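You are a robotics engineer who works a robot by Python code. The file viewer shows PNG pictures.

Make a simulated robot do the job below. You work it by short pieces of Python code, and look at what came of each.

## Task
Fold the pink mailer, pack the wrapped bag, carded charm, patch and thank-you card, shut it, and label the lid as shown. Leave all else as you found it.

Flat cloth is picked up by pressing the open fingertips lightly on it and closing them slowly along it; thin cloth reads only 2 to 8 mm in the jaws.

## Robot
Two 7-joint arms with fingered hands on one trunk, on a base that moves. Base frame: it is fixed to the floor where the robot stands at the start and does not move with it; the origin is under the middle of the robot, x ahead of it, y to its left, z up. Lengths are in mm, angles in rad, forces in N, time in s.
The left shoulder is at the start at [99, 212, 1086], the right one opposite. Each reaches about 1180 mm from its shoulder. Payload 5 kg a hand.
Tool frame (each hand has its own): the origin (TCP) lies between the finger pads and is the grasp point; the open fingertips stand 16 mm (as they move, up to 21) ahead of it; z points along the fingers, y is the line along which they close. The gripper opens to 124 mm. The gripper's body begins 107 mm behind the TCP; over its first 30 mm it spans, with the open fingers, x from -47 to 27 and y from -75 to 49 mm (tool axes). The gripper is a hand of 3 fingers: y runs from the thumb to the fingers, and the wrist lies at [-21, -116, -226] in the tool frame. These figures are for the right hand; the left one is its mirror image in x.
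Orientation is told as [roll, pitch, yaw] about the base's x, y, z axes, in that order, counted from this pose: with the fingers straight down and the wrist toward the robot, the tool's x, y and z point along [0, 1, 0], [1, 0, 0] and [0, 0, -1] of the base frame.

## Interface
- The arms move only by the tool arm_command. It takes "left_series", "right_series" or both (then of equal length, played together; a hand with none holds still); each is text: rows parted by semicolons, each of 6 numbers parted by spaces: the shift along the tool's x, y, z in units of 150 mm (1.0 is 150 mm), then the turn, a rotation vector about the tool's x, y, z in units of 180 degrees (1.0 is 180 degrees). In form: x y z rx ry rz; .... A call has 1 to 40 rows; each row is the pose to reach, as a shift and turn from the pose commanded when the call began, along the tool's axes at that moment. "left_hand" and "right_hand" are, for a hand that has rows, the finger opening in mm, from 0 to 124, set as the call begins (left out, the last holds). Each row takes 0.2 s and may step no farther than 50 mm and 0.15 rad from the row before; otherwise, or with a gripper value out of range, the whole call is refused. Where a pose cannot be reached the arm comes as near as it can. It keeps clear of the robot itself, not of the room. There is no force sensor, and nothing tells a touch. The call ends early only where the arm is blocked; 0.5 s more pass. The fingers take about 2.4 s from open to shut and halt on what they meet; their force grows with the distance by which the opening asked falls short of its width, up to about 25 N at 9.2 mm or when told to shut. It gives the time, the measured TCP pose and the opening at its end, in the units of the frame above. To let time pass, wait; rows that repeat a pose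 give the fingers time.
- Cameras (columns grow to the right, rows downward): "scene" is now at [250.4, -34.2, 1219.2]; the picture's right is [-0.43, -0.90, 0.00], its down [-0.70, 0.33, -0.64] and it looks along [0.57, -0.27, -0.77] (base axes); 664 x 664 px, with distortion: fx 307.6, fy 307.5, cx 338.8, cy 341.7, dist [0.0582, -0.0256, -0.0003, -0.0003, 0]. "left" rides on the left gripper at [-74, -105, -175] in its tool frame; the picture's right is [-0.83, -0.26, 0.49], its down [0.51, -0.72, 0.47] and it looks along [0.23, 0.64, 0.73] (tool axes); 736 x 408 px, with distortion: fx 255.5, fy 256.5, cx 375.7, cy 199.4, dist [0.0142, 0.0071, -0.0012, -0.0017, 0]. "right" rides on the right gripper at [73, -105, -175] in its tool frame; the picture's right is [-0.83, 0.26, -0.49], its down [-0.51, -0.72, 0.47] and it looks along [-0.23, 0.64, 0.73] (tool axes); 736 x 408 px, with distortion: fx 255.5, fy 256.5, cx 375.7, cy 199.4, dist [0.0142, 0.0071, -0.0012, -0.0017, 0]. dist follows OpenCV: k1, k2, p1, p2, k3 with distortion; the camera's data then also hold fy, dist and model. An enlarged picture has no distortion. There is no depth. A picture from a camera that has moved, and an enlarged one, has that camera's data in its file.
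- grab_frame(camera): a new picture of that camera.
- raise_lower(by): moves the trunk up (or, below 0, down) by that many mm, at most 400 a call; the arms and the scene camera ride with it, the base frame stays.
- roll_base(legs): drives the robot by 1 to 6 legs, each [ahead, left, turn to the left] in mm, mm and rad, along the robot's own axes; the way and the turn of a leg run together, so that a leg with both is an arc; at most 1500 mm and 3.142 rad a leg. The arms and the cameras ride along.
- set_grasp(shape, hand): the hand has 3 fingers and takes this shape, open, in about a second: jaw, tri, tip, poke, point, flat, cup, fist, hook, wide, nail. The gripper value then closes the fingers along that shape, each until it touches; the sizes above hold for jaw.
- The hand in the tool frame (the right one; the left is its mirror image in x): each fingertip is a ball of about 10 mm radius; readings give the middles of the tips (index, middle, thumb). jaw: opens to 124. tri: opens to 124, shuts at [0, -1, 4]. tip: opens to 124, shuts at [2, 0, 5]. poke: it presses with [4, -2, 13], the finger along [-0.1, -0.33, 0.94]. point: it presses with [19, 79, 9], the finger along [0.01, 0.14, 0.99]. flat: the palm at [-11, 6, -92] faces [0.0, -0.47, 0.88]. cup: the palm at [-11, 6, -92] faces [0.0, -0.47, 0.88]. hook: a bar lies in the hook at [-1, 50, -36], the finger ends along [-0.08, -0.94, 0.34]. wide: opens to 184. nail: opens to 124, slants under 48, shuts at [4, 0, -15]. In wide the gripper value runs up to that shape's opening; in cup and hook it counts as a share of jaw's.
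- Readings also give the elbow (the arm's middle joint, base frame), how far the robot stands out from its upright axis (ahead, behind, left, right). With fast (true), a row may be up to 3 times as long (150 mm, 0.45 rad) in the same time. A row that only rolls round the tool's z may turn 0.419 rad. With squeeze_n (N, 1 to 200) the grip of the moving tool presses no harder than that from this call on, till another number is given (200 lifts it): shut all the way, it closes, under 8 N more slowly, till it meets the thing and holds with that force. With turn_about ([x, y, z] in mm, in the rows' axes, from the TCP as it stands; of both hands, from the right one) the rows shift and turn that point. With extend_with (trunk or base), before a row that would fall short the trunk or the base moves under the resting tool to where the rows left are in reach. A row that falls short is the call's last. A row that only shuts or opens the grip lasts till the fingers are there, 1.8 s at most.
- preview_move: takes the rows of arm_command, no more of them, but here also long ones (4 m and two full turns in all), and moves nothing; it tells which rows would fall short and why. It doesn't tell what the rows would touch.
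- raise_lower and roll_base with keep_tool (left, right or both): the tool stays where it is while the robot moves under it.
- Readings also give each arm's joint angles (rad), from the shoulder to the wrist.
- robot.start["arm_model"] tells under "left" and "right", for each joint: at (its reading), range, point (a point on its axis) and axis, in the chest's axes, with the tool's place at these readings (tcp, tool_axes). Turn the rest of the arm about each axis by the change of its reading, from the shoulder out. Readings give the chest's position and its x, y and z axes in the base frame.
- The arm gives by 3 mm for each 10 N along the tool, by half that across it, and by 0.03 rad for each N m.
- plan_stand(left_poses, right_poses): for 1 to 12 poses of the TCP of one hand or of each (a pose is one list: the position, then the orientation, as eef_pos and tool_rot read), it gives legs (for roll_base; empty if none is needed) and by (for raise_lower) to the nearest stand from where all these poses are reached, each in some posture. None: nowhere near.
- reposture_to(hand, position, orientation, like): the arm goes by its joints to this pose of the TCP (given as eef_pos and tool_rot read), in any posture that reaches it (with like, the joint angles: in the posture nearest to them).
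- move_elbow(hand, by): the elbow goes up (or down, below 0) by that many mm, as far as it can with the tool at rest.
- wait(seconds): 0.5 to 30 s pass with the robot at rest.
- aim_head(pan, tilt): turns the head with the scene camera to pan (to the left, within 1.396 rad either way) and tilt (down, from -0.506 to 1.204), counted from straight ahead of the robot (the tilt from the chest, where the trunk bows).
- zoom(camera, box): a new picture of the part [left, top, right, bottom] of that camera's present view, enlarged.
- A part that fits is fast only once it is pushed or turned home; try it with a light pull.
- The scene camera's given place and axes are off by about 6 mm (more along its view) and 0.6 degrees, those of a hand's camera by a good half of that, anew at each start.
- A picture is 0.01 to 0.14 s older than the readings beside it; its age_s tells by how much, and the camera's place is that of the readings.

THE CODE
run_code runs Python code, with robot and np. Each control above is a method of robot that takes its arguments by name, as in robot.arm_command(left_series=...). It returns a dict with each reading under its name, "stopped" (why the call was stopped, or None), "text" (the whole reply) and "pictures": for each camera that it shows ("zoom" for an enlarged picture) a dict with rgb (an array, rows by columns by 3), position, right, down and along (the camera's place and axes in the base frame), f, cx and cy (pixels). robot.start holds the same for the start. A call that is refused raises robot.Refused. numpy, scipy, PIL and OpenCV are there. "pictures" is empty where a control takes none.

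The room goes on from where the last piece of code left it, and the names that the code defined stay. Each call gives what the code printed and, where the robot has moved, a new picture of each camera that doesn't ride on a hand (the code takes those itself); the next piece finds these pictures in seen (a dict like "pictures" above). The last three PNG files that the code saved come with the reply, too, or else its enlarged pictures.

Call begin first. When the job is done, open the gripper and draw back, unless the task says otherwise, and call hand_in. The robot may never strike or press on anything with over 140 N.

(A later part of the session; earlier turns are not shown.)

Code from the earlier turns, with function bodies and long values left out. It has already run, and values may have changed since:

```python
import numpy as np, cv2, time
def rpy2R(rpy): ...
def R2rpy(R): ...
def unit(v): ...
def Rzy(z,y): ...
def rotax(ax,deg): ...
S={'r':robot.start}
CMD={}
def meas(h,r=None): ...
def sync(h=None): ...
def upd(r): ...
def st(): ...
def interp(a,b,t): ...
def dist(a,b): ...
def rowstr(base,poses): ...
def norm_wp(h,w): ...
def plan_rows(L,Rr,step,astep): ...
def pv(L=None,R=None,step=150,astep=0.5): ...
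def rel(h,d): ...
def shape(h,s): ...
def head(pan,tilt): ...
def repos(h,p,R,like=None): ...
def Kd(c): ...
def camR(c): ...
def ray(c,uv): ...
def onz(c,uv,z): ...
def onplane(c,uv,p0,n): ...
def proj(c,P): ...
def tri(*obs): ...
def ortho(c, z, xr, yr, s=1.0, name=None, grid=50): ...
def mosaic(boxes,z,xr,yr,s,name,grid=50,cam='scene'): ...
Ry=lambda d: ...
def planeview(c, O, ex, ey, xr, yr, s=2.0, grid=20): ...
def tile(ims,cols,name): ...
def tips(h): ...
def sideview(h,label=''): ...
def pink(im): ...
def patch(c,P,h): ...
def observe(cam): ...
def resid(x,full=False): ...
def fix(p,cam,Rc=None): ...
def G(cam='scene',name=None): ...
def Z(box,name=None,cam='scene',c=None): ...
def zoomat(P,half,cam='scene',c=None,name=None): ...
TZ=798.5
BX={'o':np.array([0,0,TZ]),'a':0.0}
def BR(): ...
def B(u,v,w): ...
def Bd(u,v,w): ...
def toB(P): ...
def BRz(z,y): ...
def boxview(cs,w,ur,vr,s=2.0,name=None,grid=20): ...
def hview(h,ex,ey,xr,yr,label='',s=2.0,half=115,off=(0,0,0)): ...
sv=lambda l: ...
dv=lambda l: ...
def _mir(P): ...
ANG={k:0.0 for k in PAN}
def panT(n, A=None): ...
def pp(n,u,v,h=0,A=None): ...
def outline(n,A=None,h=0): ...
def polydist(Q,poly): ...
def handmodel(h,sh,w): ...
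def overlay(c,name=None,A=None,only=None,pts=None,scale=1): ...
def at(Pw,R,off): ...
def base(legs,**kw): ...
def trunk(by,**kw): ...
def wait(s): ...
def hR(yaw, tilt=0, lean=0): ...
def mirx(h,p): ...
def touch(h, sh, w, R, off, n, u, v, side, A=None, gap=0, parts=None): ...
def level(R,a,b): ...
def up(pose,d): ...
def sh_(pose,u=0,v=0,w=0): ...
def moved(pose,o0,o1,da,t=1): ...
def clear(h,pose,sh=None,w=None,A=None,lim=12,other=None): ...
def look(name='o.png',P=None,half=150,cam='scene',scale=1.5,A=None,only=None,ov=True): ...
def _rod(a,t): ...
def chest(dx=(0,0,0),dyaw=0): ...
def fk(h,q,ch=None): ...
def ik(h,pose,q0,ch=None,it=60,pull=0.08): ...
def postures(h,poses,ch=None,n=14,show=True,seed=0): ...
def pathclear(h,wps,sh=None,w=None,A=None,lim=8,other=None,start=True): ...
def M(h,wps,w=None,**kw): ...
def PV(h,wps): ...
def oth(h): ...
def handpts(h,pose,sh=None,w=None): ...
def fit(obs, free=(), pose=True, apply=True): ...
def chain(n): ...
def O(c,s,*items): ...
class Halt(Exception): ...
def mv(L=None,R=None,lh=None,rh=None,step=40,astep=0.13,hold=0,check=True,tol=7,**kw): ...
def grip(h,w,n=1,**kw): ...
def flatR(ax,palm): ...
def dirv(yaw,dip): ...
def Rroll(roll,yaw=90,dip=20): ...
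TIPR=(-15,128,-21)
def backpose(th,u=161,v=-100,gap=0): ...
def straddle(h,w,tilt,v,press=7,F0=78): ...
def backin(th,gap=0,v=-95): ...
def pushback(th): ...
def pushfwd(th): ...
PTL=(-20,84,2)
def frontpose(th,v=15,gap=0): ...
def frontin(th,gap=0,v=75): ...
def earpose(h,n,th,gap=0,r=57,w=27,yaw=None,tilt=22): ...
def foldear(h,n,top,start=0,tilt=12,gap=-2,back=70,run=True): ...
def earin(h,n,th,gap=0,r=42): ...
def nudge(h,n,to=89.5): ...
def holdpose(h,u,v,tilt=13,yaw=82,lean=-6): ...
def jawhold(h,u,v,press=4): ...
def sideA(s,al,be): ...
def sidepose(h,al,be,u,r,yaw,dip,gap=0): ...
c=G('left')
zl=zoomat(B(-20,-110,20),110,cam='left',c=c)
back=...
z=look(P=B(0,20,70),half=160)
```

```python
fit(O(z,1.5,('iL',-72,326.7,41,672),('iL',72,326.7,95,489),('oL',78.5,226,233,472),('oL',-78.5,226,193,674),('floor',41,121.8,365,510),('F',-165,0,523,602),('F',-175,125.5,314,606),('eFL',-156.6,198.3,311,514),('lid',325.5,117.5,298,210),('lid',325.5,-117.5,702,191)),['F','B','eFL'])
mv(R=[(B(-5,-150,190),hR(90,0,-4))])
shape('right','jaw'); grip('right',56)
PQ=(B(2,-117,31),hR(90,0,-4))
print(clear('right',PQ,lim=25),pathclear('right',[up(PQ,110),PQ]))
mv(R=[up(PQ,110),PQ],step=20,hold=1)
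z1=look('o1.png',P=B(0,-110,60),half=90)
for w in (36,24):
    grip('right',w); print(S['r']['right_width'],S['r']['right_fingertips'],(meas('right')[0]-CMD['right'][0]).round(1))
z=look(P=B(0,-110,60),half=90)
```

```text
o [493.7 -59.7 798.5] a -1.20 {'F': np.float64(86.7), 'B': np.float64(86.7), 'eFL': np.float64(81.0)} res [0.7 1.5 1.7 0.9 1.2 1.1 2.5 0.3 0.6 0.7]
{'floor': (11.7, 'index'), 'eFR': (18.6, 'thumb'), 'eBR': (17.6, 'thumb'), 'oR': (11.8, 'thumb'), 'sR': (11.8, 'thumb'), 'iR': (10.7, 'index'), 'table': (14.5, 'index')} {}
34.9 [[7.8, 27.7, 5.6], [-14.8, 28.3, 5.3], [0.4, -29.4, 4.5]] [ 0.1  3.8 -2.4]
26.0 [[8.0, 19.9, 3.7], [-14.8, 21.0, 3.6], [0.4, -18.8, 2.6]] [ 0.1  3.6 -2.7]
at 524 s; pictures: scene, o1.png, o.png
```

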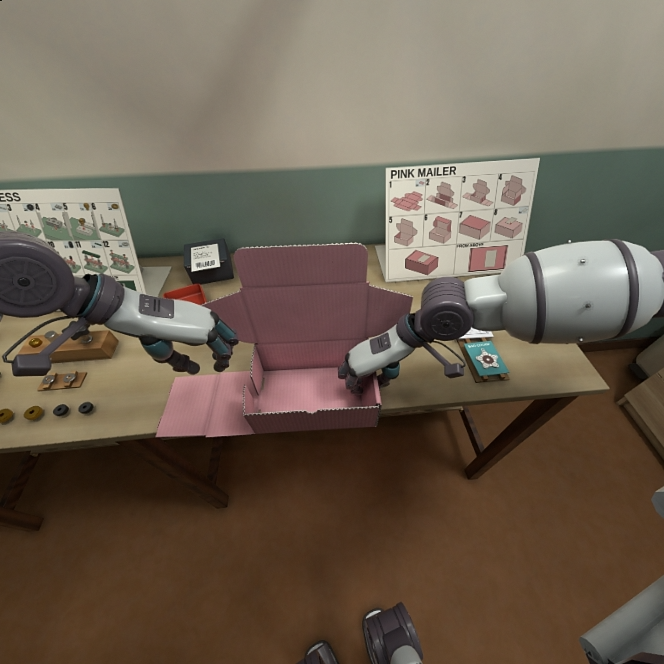

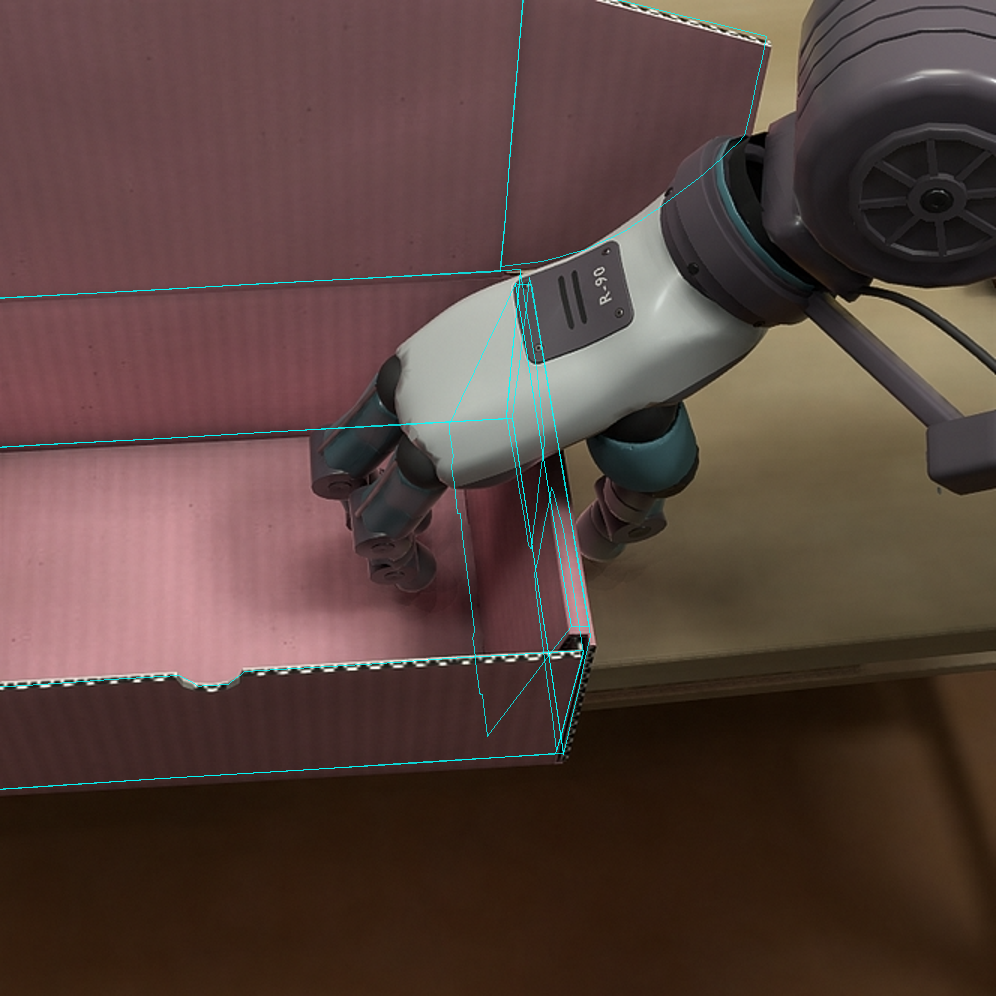

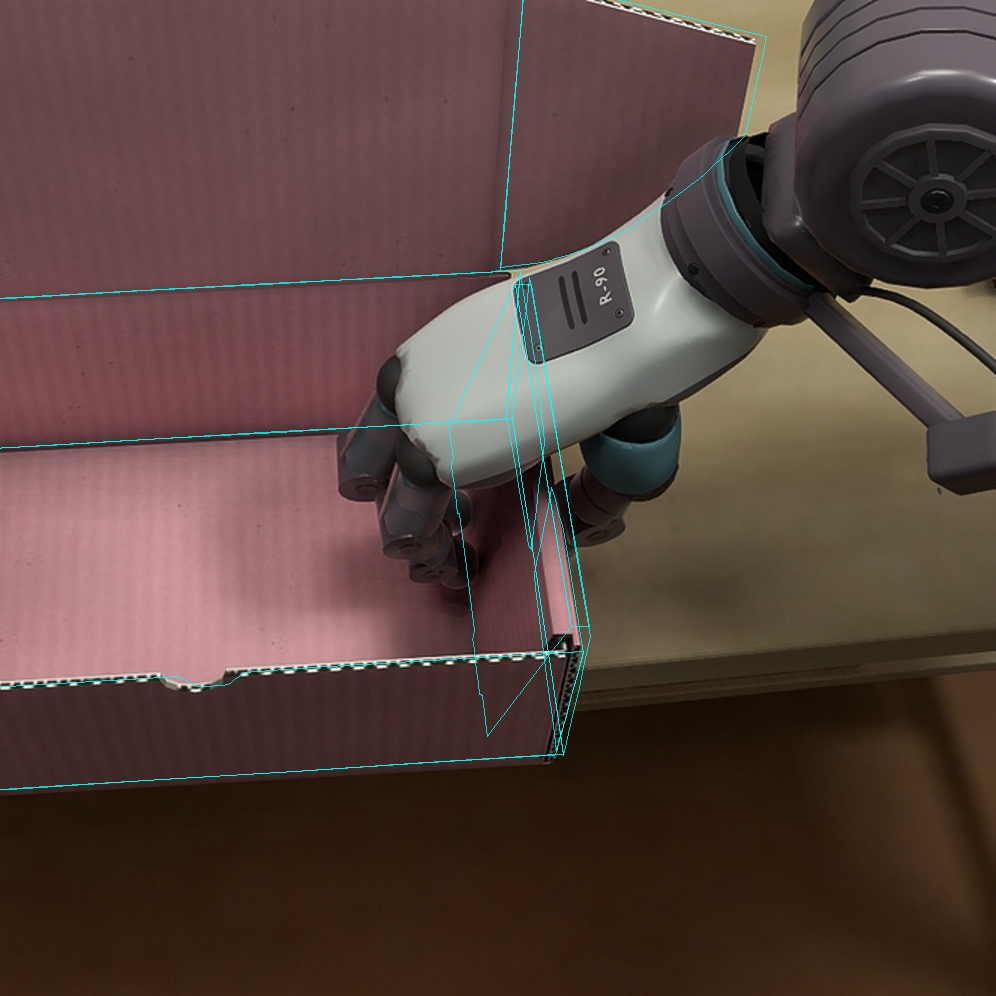

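```python
for w in (12,0):
    grip('right',w,n=2); tp=np.array(S['r']['right_fingertips']); print(S['r']['right_width'],tp.tolist(),(tp[0,1]+tp[1,1])/2-tp[2,1]-20,(meas('right')[0]-CMD['right'][0]).round(1))
ANG.update(sideA('R',90,180))
z=look(P=B(0,-110,60),half=80)
c=G('left'); zl=zoomat(B(0,-110,10),90,cam='left',c=c,name='l.png')
```

```text
12.6 [[8.5, 13.2, 3.8], [-14.9, 14.0, 3.2], [-0.5, -13.5, 1.4]] 7.100000000000001 [ 0.2  3.7 -2.8]
9.2 [[8.3, 12.4, 4.1], [-15.1, 12.4, 2.8], [-0.5, -11.9, 1.9]] 4.300000000000001 [ 0.1  3.6 -2.7]
at 527 s; pictures: scene, o.png, l.png
```

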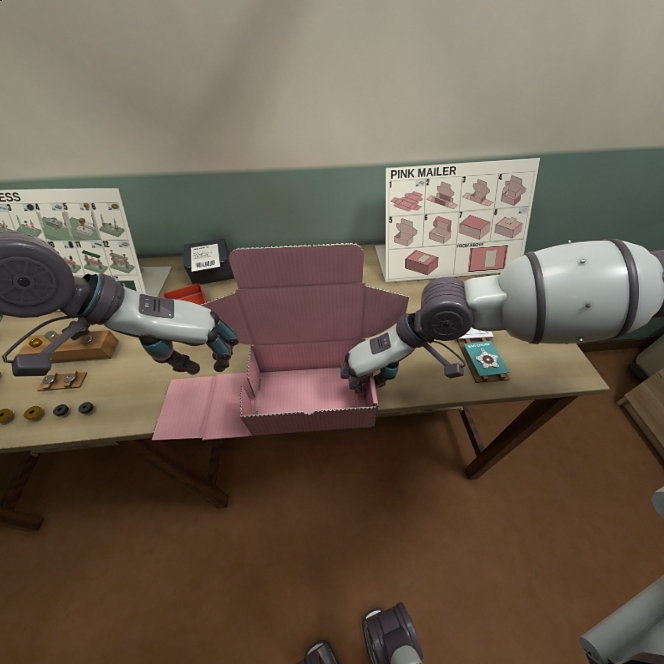

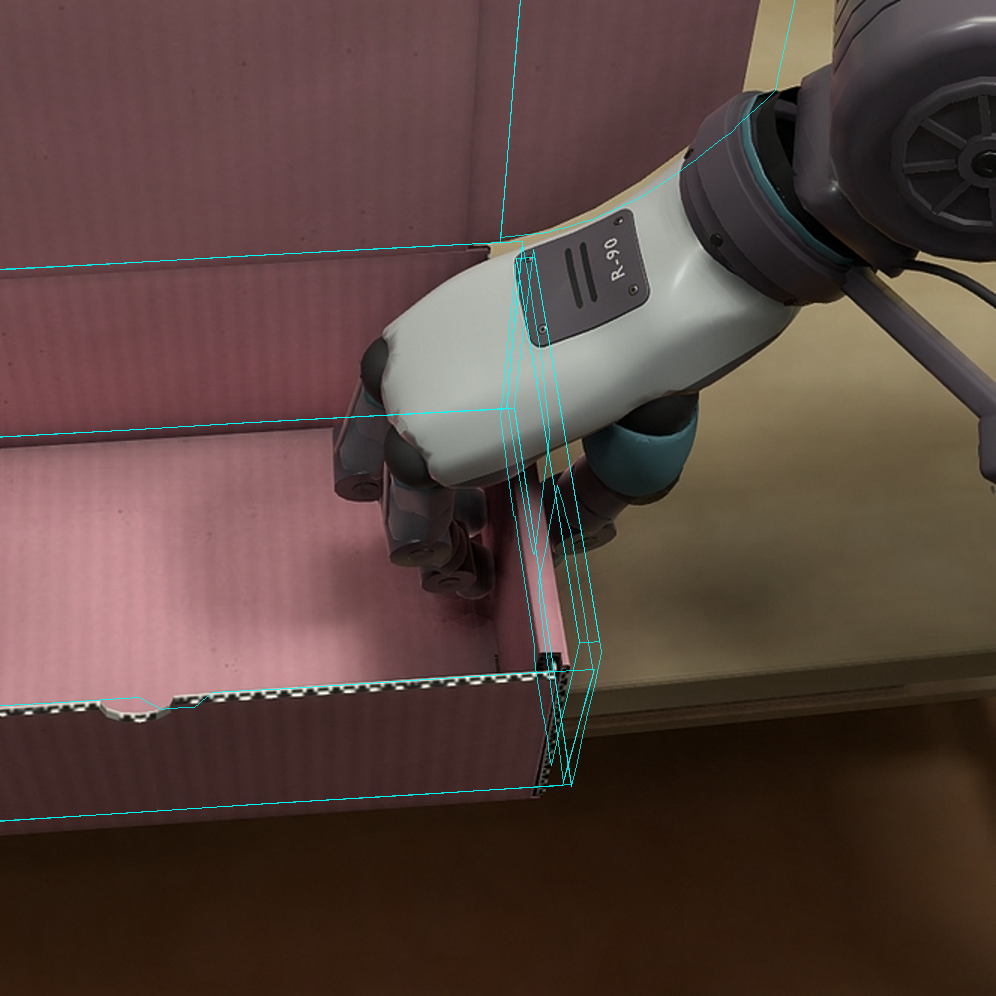

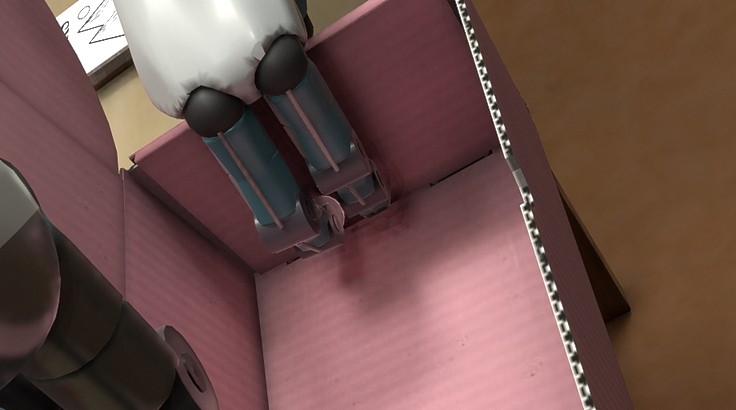

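```python
grip('right',45); wait(1.5)
BX['o']=BX['o']+Bd(-3,9,0)
z=look(P=B(0,20,70),half=160)
c=G('left'); zl=zoomat(B(0,-120,10),65,cam='left',c=c,name='l.png')
```

```text
at 530 s; pictures: scene, o.png, l.png
```

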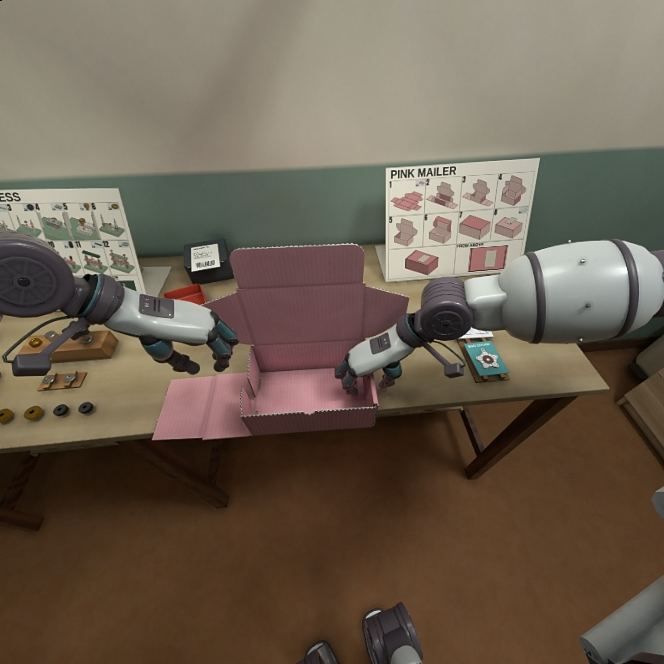

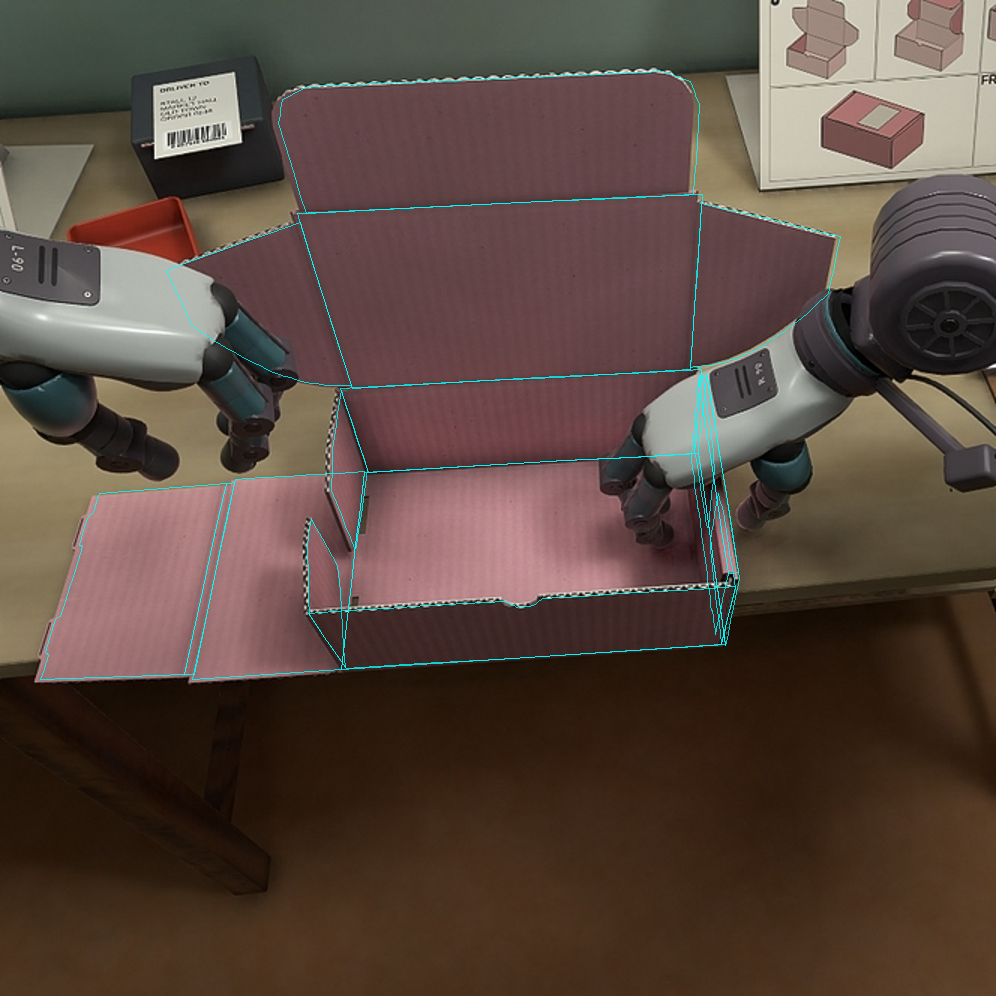

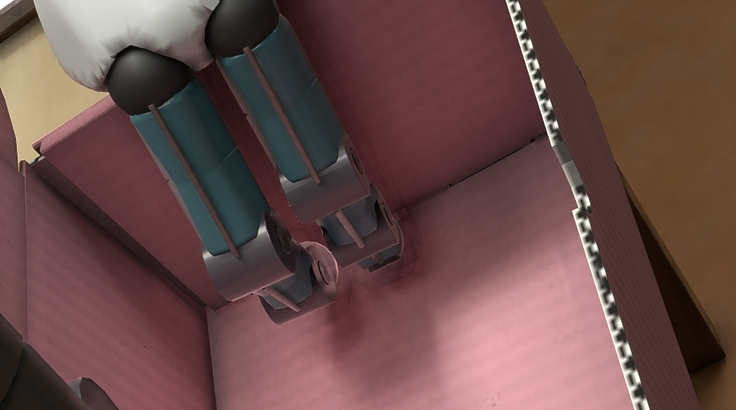

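```python
fit(O(z,1.5,('iL',-72,326.7,35,682),('iL',72,326.7,92,495),('oL',78.5,226,231,479),('oL',-78.5,226,190,682),('F',-165,0,519,605),('F',-175,125.5,306,610),('eFL',-156.6,198.3,307,520),('lid',325.5,117.5,292,211),('lid',325.5,-117.5,698,192)),['F','B','eFL'])
print(toB([436.5-0.028*260,260,TZ]))
grip('right',0,n=2)
piv=CMD['right'][0].copy(); piv[2]=TZ; da=2.2; shift=np.array([1,10,0.])
R0_=up(CMD['right'],1)
mv(R=[moved(R0_,piv,piv+shift,da,t) for t in np.linspace(0,1,5)],hold=1)
BX['o']=piv+shift+rotax([0,0,1],da)@(BX['o']-piv); BX['a']+=da
grip('right',45); mv(R=[up(CMD['right'],105)],step=25); grip('right',22)
z=look(P=B(0,20,70),half=160)
```

```text
o [489.7 -48.  798.5] a -1.04 {'F': np.float64(88.4), 'B': np.float64(85.9), 'eFL': np.float64(80.4)} res [0.2 1.3 0.9 1.3 1.1 1.  0.6 0.6 0.6]
[-66.117 306.889   0.   ]
at 539 s; pictures: scene, o.png
```

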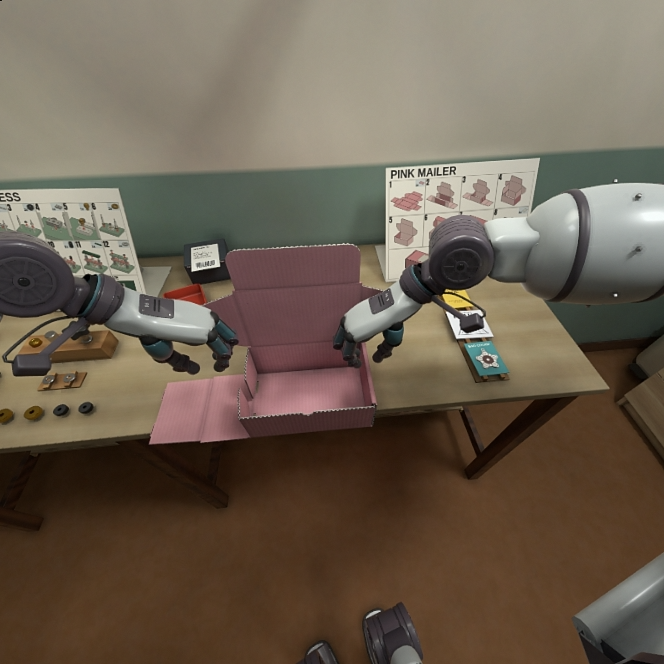

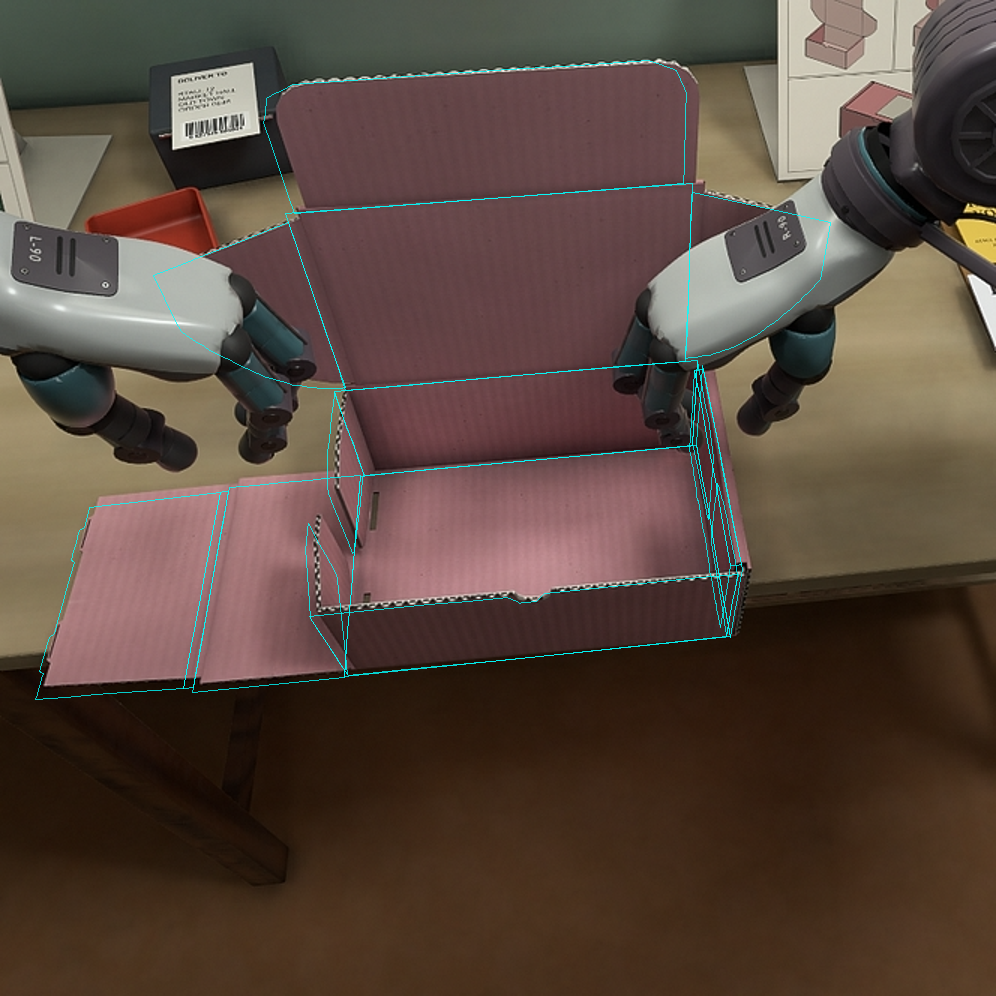

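```python
fit(O(z,1.5,('iL',-72,326.7,44,685),('iL',72,326.7,99,497),('oL',78.5,226,240,479),('oL',-78.5,226,200,683),('F',-165,0,532,600),('F',-175,125.5,320,609),('eFL',-156.6,198.3,319,516),('lid',325.5,117.5,299,209),('lid',325.5,-117.5,703,181)),['F','B','eFL'])
print(toB([436.5-0.028*260,260,TZ]))
mv(L=[sh_(CMD['left'],-10,90,0)])
shape('left','point')
Pd=touch('left','point',None,hR(-78,16,0),PTL,'oL',10,200,1)
print(pathclear('left',[up(Pd,60),Pd]))
mv(L=[up(Pd,60),up(Pd,10)],step=25); mv(L=[up(Pd,-4)],step=4); mv(L=[sh_(Pd,-14,0,-4)],step=3,hold=1); mv(L=[sh_(Pd,-14,0,15)],step=8); mv(L=[sh_(Pd,-14,60,120)])
BX['o']=BX['o']+Bd(-6,0,0); BX['a']+=2
z=look(P=B(0,20,70),half=160)
```

```text
o [488.2 -43.5 798.5] a 0.21 {'F': np.float64(88.1), 'B': np.float64(85.9), 'eFL': np.float64(81.5)} res [0.9 0.9 0.8 0.6 1.6 1.9 0.3 0.8 0.7]
[-57.803 303.749   0.   ]
{'oL': (-0.0, 'index', '17/17'), 'table': (2.8, 'index', '17/17')}
at 549 s; pictures: scene, o.png
```

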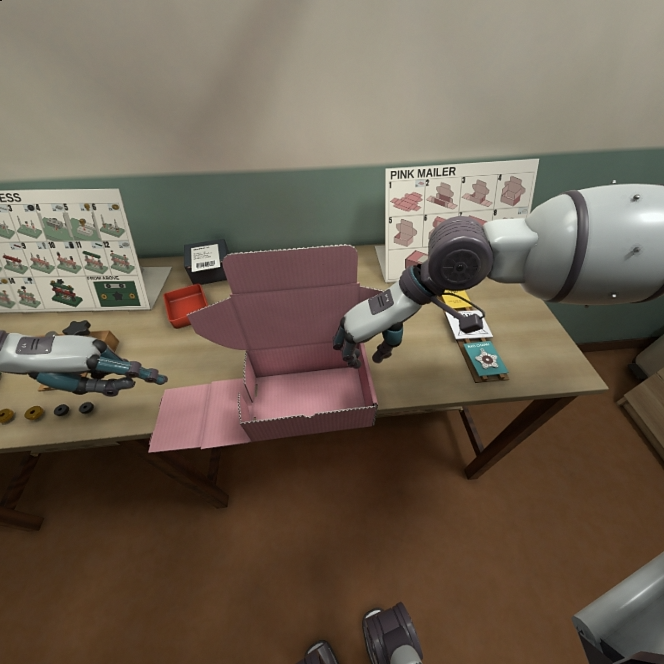

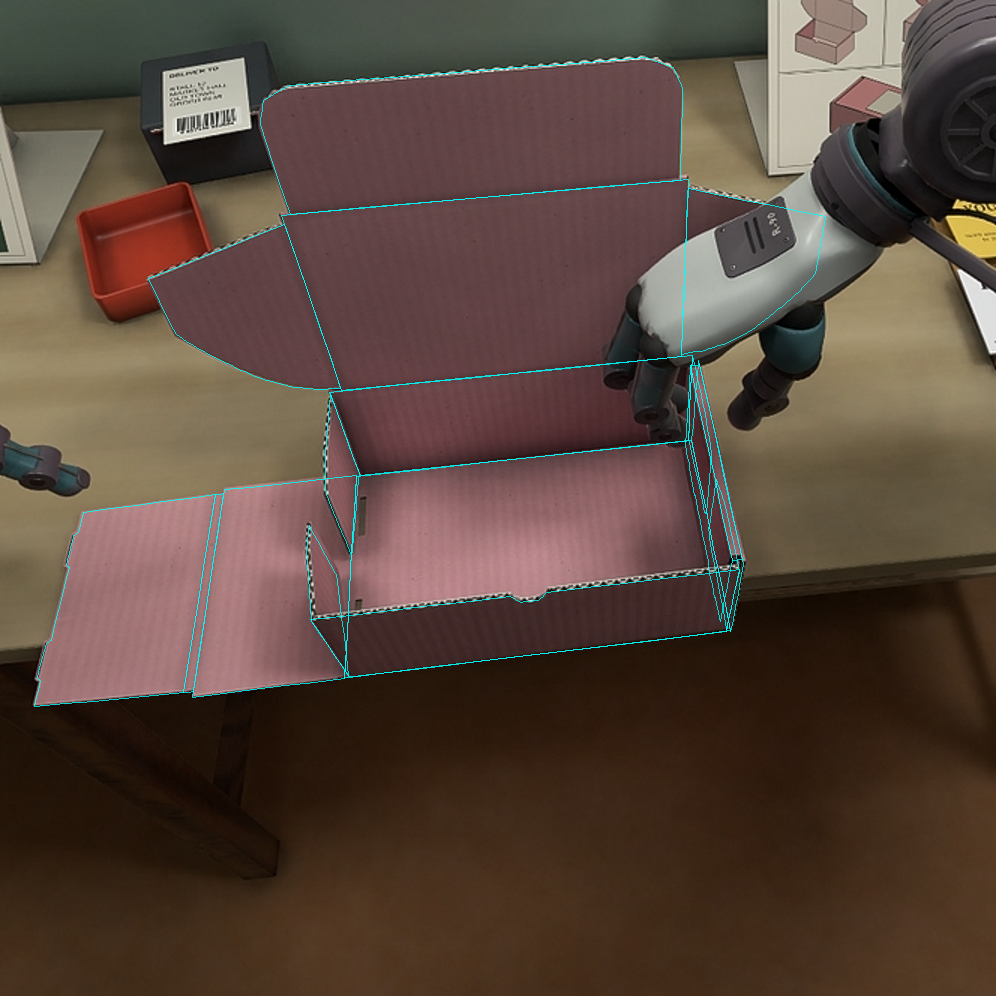

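```python
HR_=jawhold('right',0,-60)
print(clear('right',HR_,lim=25),pathclear('right',[up(HR_,120),HR_]))
mv(R=[up(HR_,120),up(HR_,15)],step=25); mv(R=[HR_],step=5,hold=1,tol=12)
Pe=[earpose('left','eFL',t,tilt=12,gap=g) for t,g in ((80,12),(80,0),(91,0),(80,10))]
print(pathclear('left',[up(Pe[0],50),Pe[0]]))
mv(L=[up(Pe[0],50),Pe[0]],step=25); mv(L=Pe[1:3],step=3,hold=1); mv(L=[Pe[3]],step=8); ANG['eFL']=90
mv(L=[sh_(Pe[3],-20,230,110)]); shape('left','flat'); print(S['r']['left_fingertips'])
SP=[(0,0,-58,76,78,18),(6,5,-58,76,78,18),(15,11,-56,74,78,18),(27,15,-40,72,80,18),(42,16,-12,70,84,18),(58,17,8,68,86,20),(75,19,12,68,86,22),(90,25,12,68,86,25),(90,50,12,68,86,30),(90,70,12,68,86,38),(90,90,12,68,86,46),(90,108,12,71,86,56),(90,124,12,73,86,66),(90,138,12,74,86,74),(90,150,14,73,88,82),(90,160,14,72,90,88),(90,166,14,71,90,92)]
LP=[sidepose('left',*a) for a in SP]
for a,P in zip(SP,LP): print(a[:2],toB(P[0]+P[1]@mirx('left',TIPR)).round(),clear('left',P,A=sideA('L',*a[:2]),other=oth('right'),lim=15))
pre=sh_(LP[0],-22,35,-4); w1=sh_(pre,-10,30,70)
print(pathclear('left',[w1,pre,sh_(LP[0],0,0,-5)]),PV('left',[w1,pre]+LP))
```

```text
{'floor': (-4.0, 'index'), 'eFR': (8.5, 'thumb'), 'eBR': (20.0, 'thumb'), 'oR': (10.9, 'thumb'), 'sR': (5.1, 'thumb'), 'iR': (4.6, 'thumb'), 'table': (-1.2, 'index')} {'sR': (4.8, 'thumb', '15/16'), 'iR': (4.6, 'thumb', '16/16'), 'floor': (-4.0, 'index', '16/16'), 'table': (-1.2, 'index', '16/16')}
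{}
[[-15.9, 117.0, -29.0], [14.7, 120.6, -15.3], [-51.9, 67.7, -57.5]]
(0, 0) [-58. 308. -23.] {'iL': (-0.1, 'middle'), 'table': (7.0, 'middle')}
(6, 5) [-58. 310.   8.] {'iL': (-0.2, 'middle'), 'table': (7.1, 'middle')}
(15, 11) [-56. 301.  49.] {'iL': (-0.0, 'middle')}
(27, 15) [-40. 283.  88.] {'iL': (-0.0, 'index')}
(42, 16) [-12. 250. 126.] {'iL': (-0.0, 'index')}
(58, 17) [  8. 207. 154.] {'iL': (0.0, 'middle')}
(75, 19) [ 12. 158. 170.] {'iL': (-0.0, 'middle')}
(90, 25) [ 12. 108. 171.] {'iL': (-0.0, 'middle')}
(90, 50) [ 12.  82. 158.] {'iL': (-0.0, 'middle')}
(90, 70) [ 12.  66. 141.] {'iL': (-0.0, 'middle')}
(90, 90) [ 12.  56. 119.] {'iL': (-0.0, 'middle')}
(90, 108) [12. 51. 96.] {'iL': (0.0, 'middle')}
(90, 124) [12. 53. 75.] {'iL': (-0.0, 'middle')}
(90, 138) [12. 60. 58.] {'iL': (0.0, 'middle')}
(90, 150) [14. 70. 46.] {'iL': (0.0, 'middle')}
(90, 160) [14. 80. 39.] {'iL': (-0.0, 'middle')}
(90, 166) [14. 87. 35.] {'iL': (0.0, 'middle')}
{'iL': (3.7, 'middle', '26/26'), 'table': (7.0, 'middle', '26/26')} every row is in reach
at 561 s; pictures: scene
```

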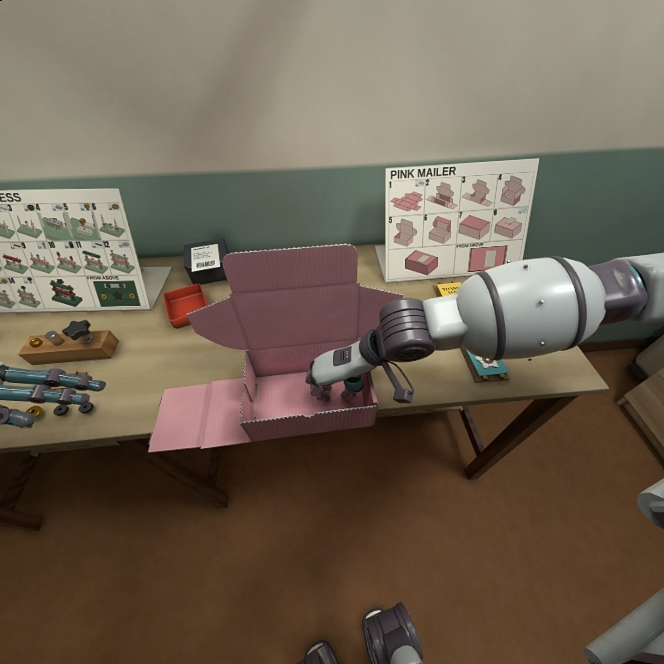

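```python
mv(L=[w1,pre],step=30); mv(L=[sh_(LP[0],-1,0,-5)],step=10); st()
mv(L=LP[:6],step=9,hold=1); ANG.update(sideA('L',58,17))
z1=look('o1.png',P=B(0,110,70),half=140)
LP=[sidepose('left',*a) for a in SP]
mv(L=LP[6:11],step=9,hold=1); ANG.update(sideA('L',90,90))
z=look(P=B(0,80,70),half=120)
```

```text
left p [367.4 372.  716.3] z [ 0.07 -0.26 -0.96] y [ 0.24 -0.94  0.26] w 0.0 flat err [-0.4 -0.7  0.7] 0.2 elb [ -40.  555. 1124.] q [ 1.14  1.16 -1.3   1.56  2.31 -1.   -1.8 ]
right p [ 483.7 -102.9  820.6] z [ 0.1  -0.01 -1.  ] y [0.17 0.99 0.01] w 23.2 jaw err [-0.4  0.5  6. ] 0.6 elb [ 401. -638. 1174.] q [ 1.51  1.14 -1.66  2.26  0.86 -0.68  0.2 ]
clock 565.0 base [-44.3, -117.2, 0.313] trunk [-472.0, 92.0]
at 576 s; pictures: scene, o1.png, o.png
```

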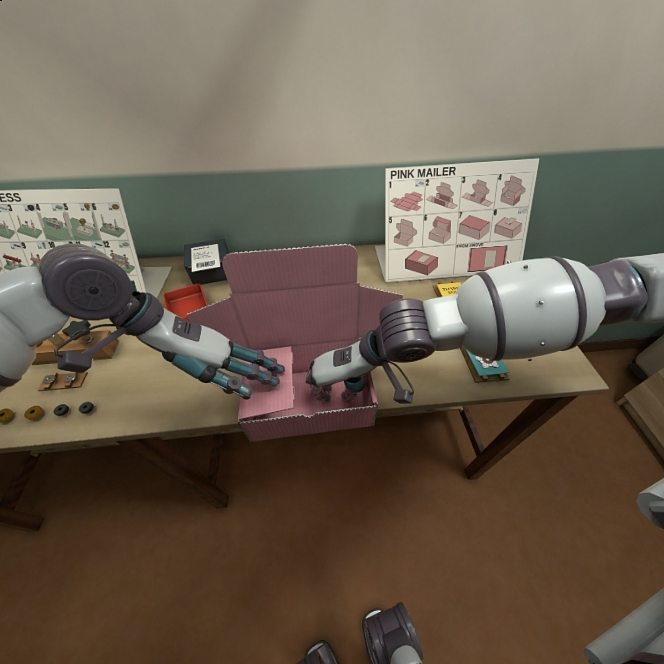

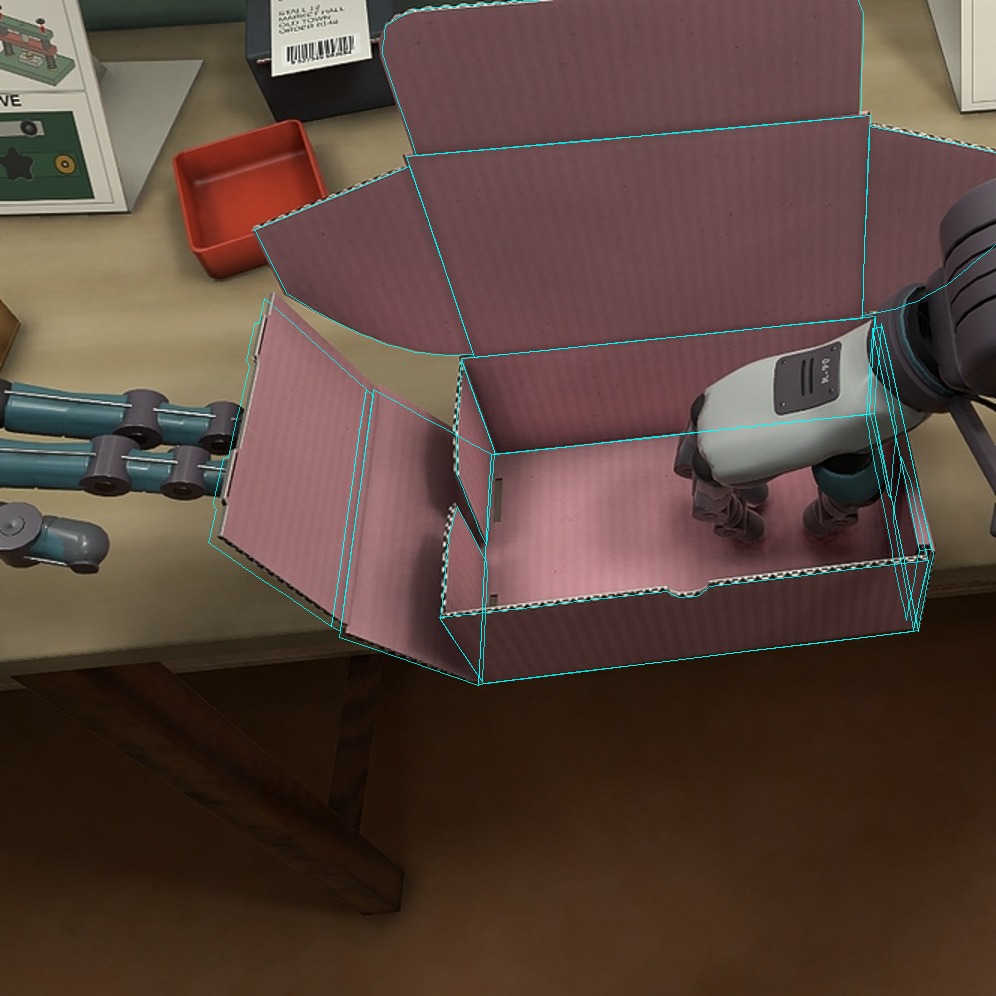

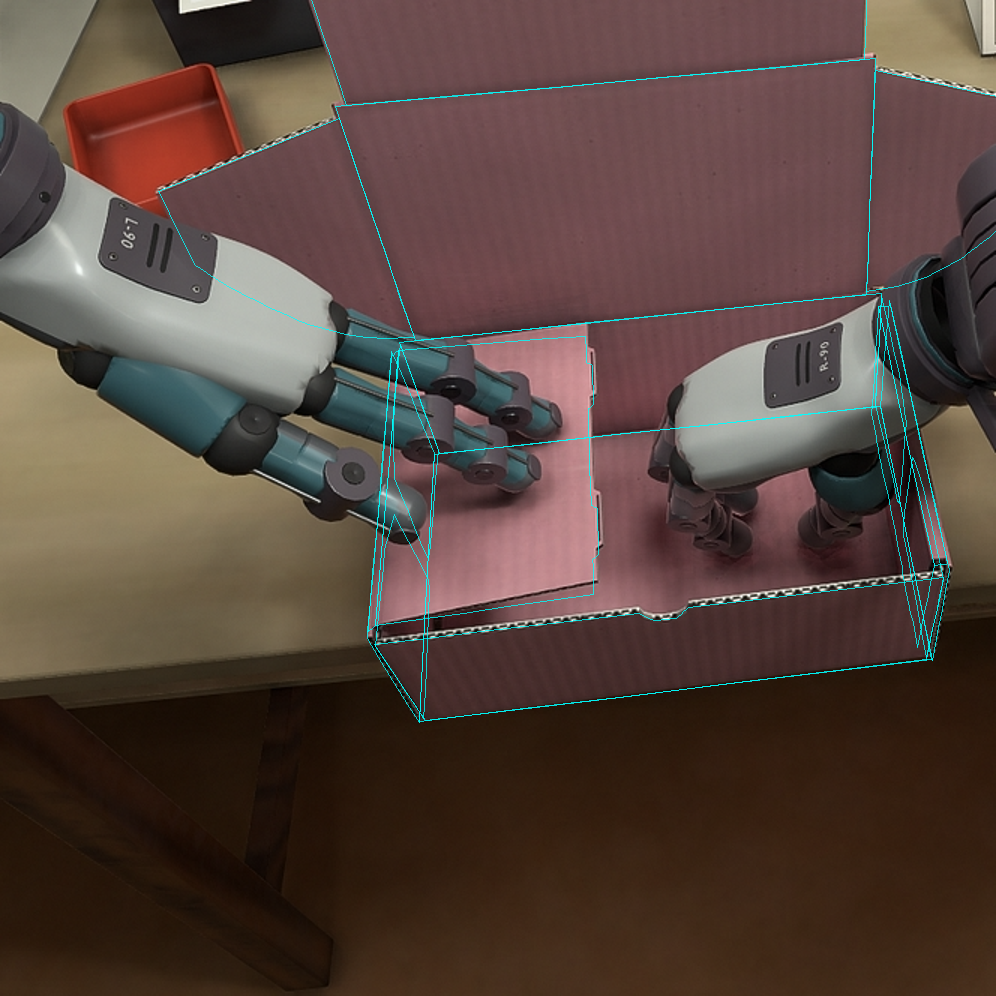

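```python
LP=[sidepose('left',*a) for a in SP]
mv(L=LP[11:14],step=6,astep=0.08); 
LP=[sidepose('left',*a) for a in SP]
mv(L=LP[14:],step=5,astep=0.08,hold=1)
for a in [(90,171,14,70,90,94),(90,175,14,70,90,96)]:
    mv(L=[sidepose('left',*a)],step=4,astep=0.05,hold=1,tol=30); print(S['r']['left_fingertips'][:2],toB(tips('left'))[:2].round(1).tolist(),(meas('left')[0]-CMD['left'][0]).round(1))
ANG.update(sideA('L',90,167))
z=look(P=B(0,60,70),half=120); c=G('right'); zl=zoomat(B(-20,110,20),110,cam='right',c=c); overlay(zl,'r.png',only=['iL','floor'],scale=1.4)
```

```text
[[-16.0, 118.9, -30.2], [15.3, 131.4, -23.8]] [[-17.1, 96.1, 46.2], [14.1, 95.0, 32.1]] [0.8 0.4 0.7]
[[-15.8, 119.1, -31.6], [15.0, 132.7, -25.9]] [[-16.0, 96.6, 45.8], [14.9, 95.0, 31.2]] [ 0.9 -2.3  1.2]
at 582 s; pictures: scene, o.png, r.png
```

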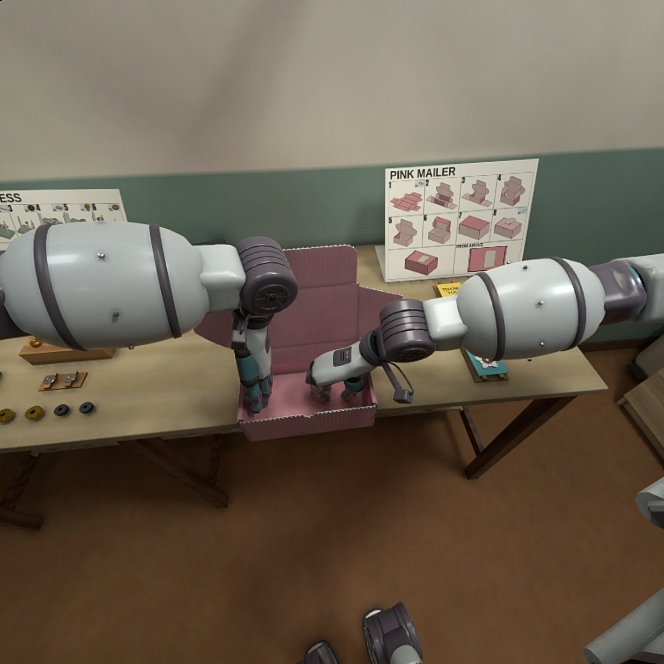

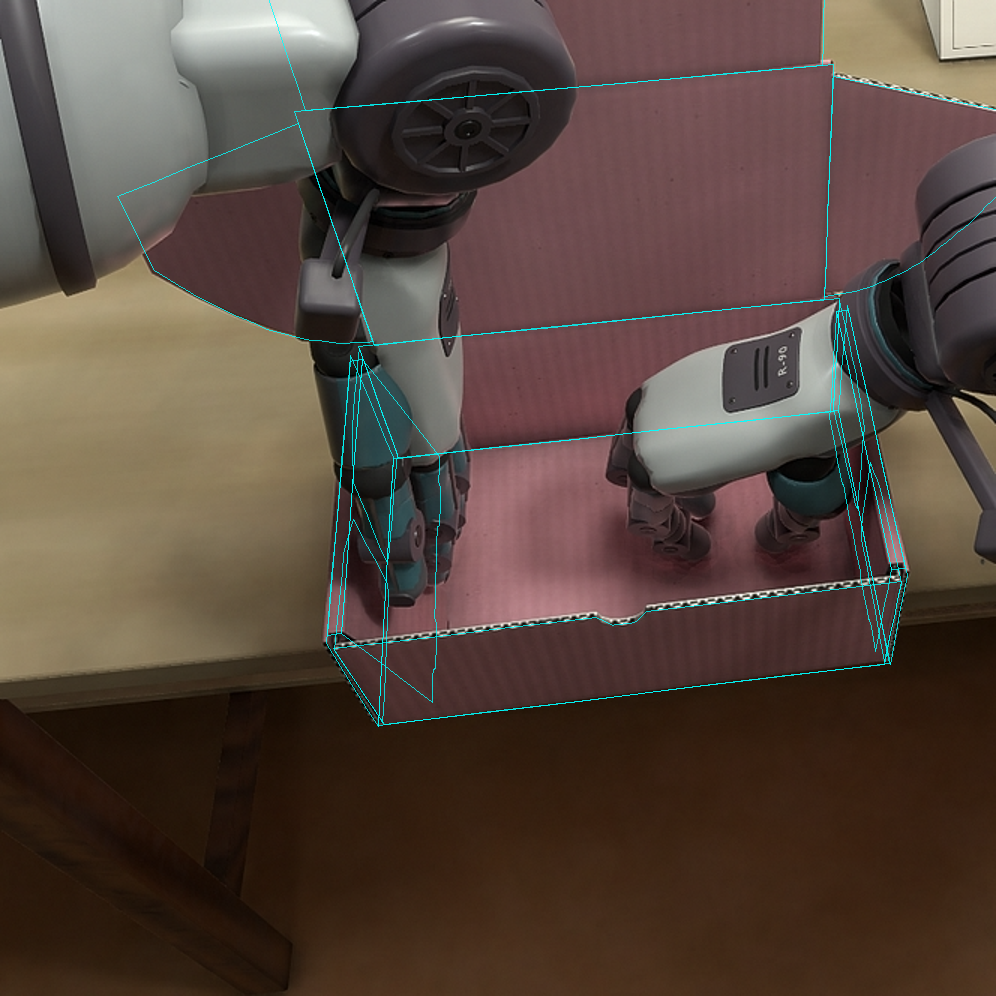

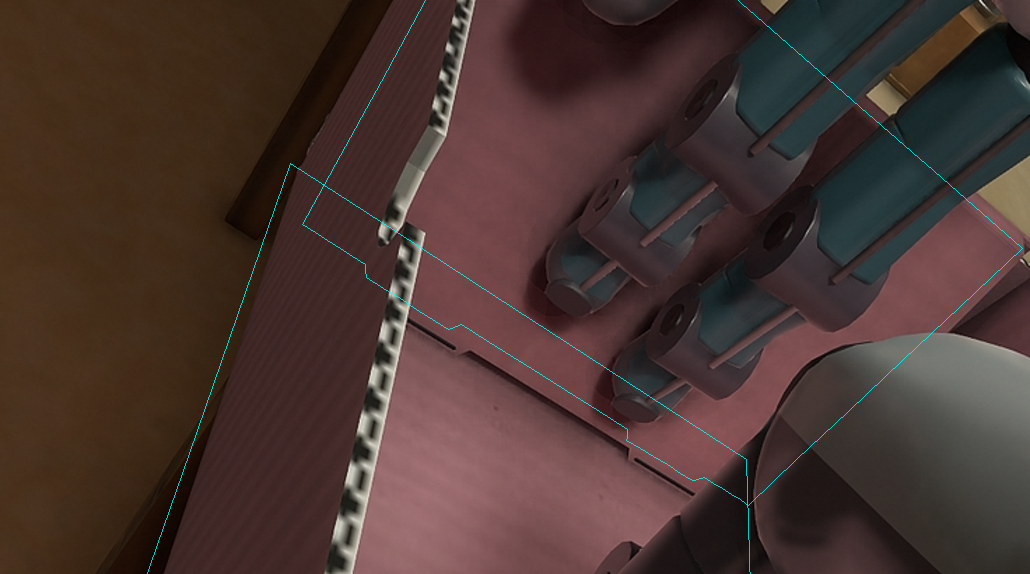

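```python
for k in range(2):
    mv(L=[sh_(CMD['left'],0,3,0)],step=3,hold=1,tol=30); print(toB(tips('left'))[:2].round(1).tolist(),(meas('left')[0]-CMD['left'][0]).round(1))
mv(L=[sh_(CMD['left'],0,-22,2)],step=4,hold=2)
c=G('right'); zl=zoomat(B(-20,110,20),110,cam='right',c=c); overlay(zl,'r.png',only=['iL','floor'],scale=1.4)
```

```text
[[-15.5, 97.3, 46.5], [14.6, 96.3, 32.5]] [ 1.4 -4.   1.4]
[[-18.4, 101.6, 46.3], [13.8, 99.5, 33.3]] [-0.  -4.   1.8]
at 586 s; pictures: scene, r.png
```

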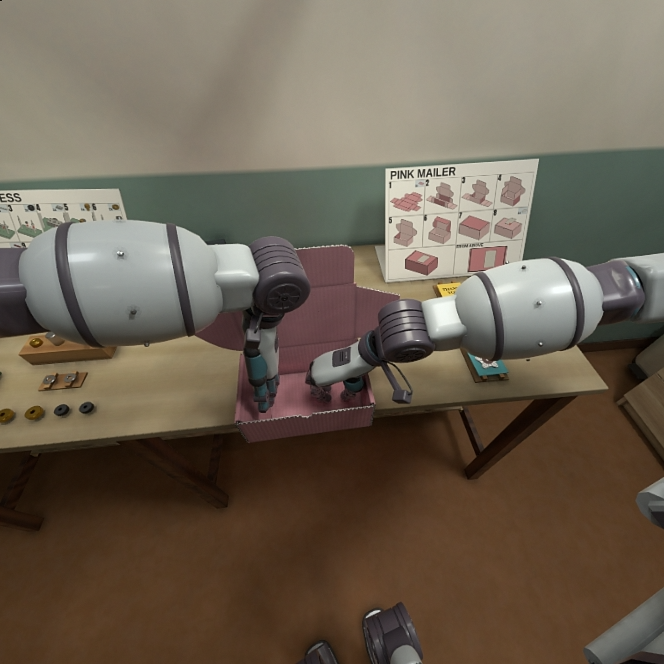

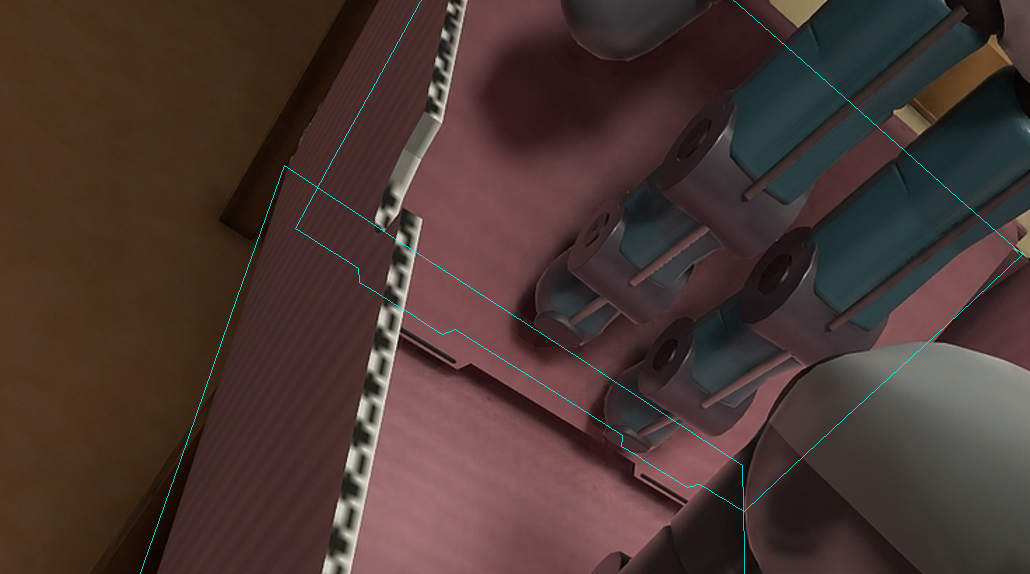

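```python
mv(L=[sh_(CMD['left'],0,22,-2)],step=4,hold=1,tol=30)
for k in range(4):
    mv(L=[sh_(CMD['left'],0,4,0.5)],step=4,hold=1,tol=30); print(toB(tips('left'))[:2].round(1).tolist(),(meas('left')[0]-CMD['left'][0]).round(1),np.degrees(dist(meas('left'),CMD['left'])[1]).round(1),(meas('right')[0]-CMD['right'][0]).round(1),S['r']['right_fingertips'][2])
z=look(P=B(0,40,70),half=120); c=G('right'); zl=zoomat(B(-20,110,20),110,cam='right',c=c); overlay(zl,'r.png',only=['iL','floor'],scale=1.4)
```

```text
[[-17.9, 106.2, 45.5], [13.7, 103.6, 32.3]] [ 0.1 -3.3  0.2] 1.5 [-1.9  2.7  6.6] [0.4, -23.1, 4.2]
[[-19.8, 109.1, 45.1], [12.4, 107.5, 33.1]] [-0.3 -4.5 -0.5] 1.7 [-0.6  3.5  5.5] [0.0, -21.6, 2.6]
[[-18.6, 110.7, 46.5], [12.2, 109.8, 33.5]] [-0.4 -5.8 -0.9] 1.9 [-0.7  4.2  5.8] [0.2, -22.3, 4.1]
[[-18.7, 114.4, 46.4], [12.1, 113.5, 33.4]] [-0.5 -5.8 -1.7] 2.1 [-0.4  4.   5.3] [-0.2, -21.0, 3.5]
at 592 s; pictures: scene, o.png, r.png
```

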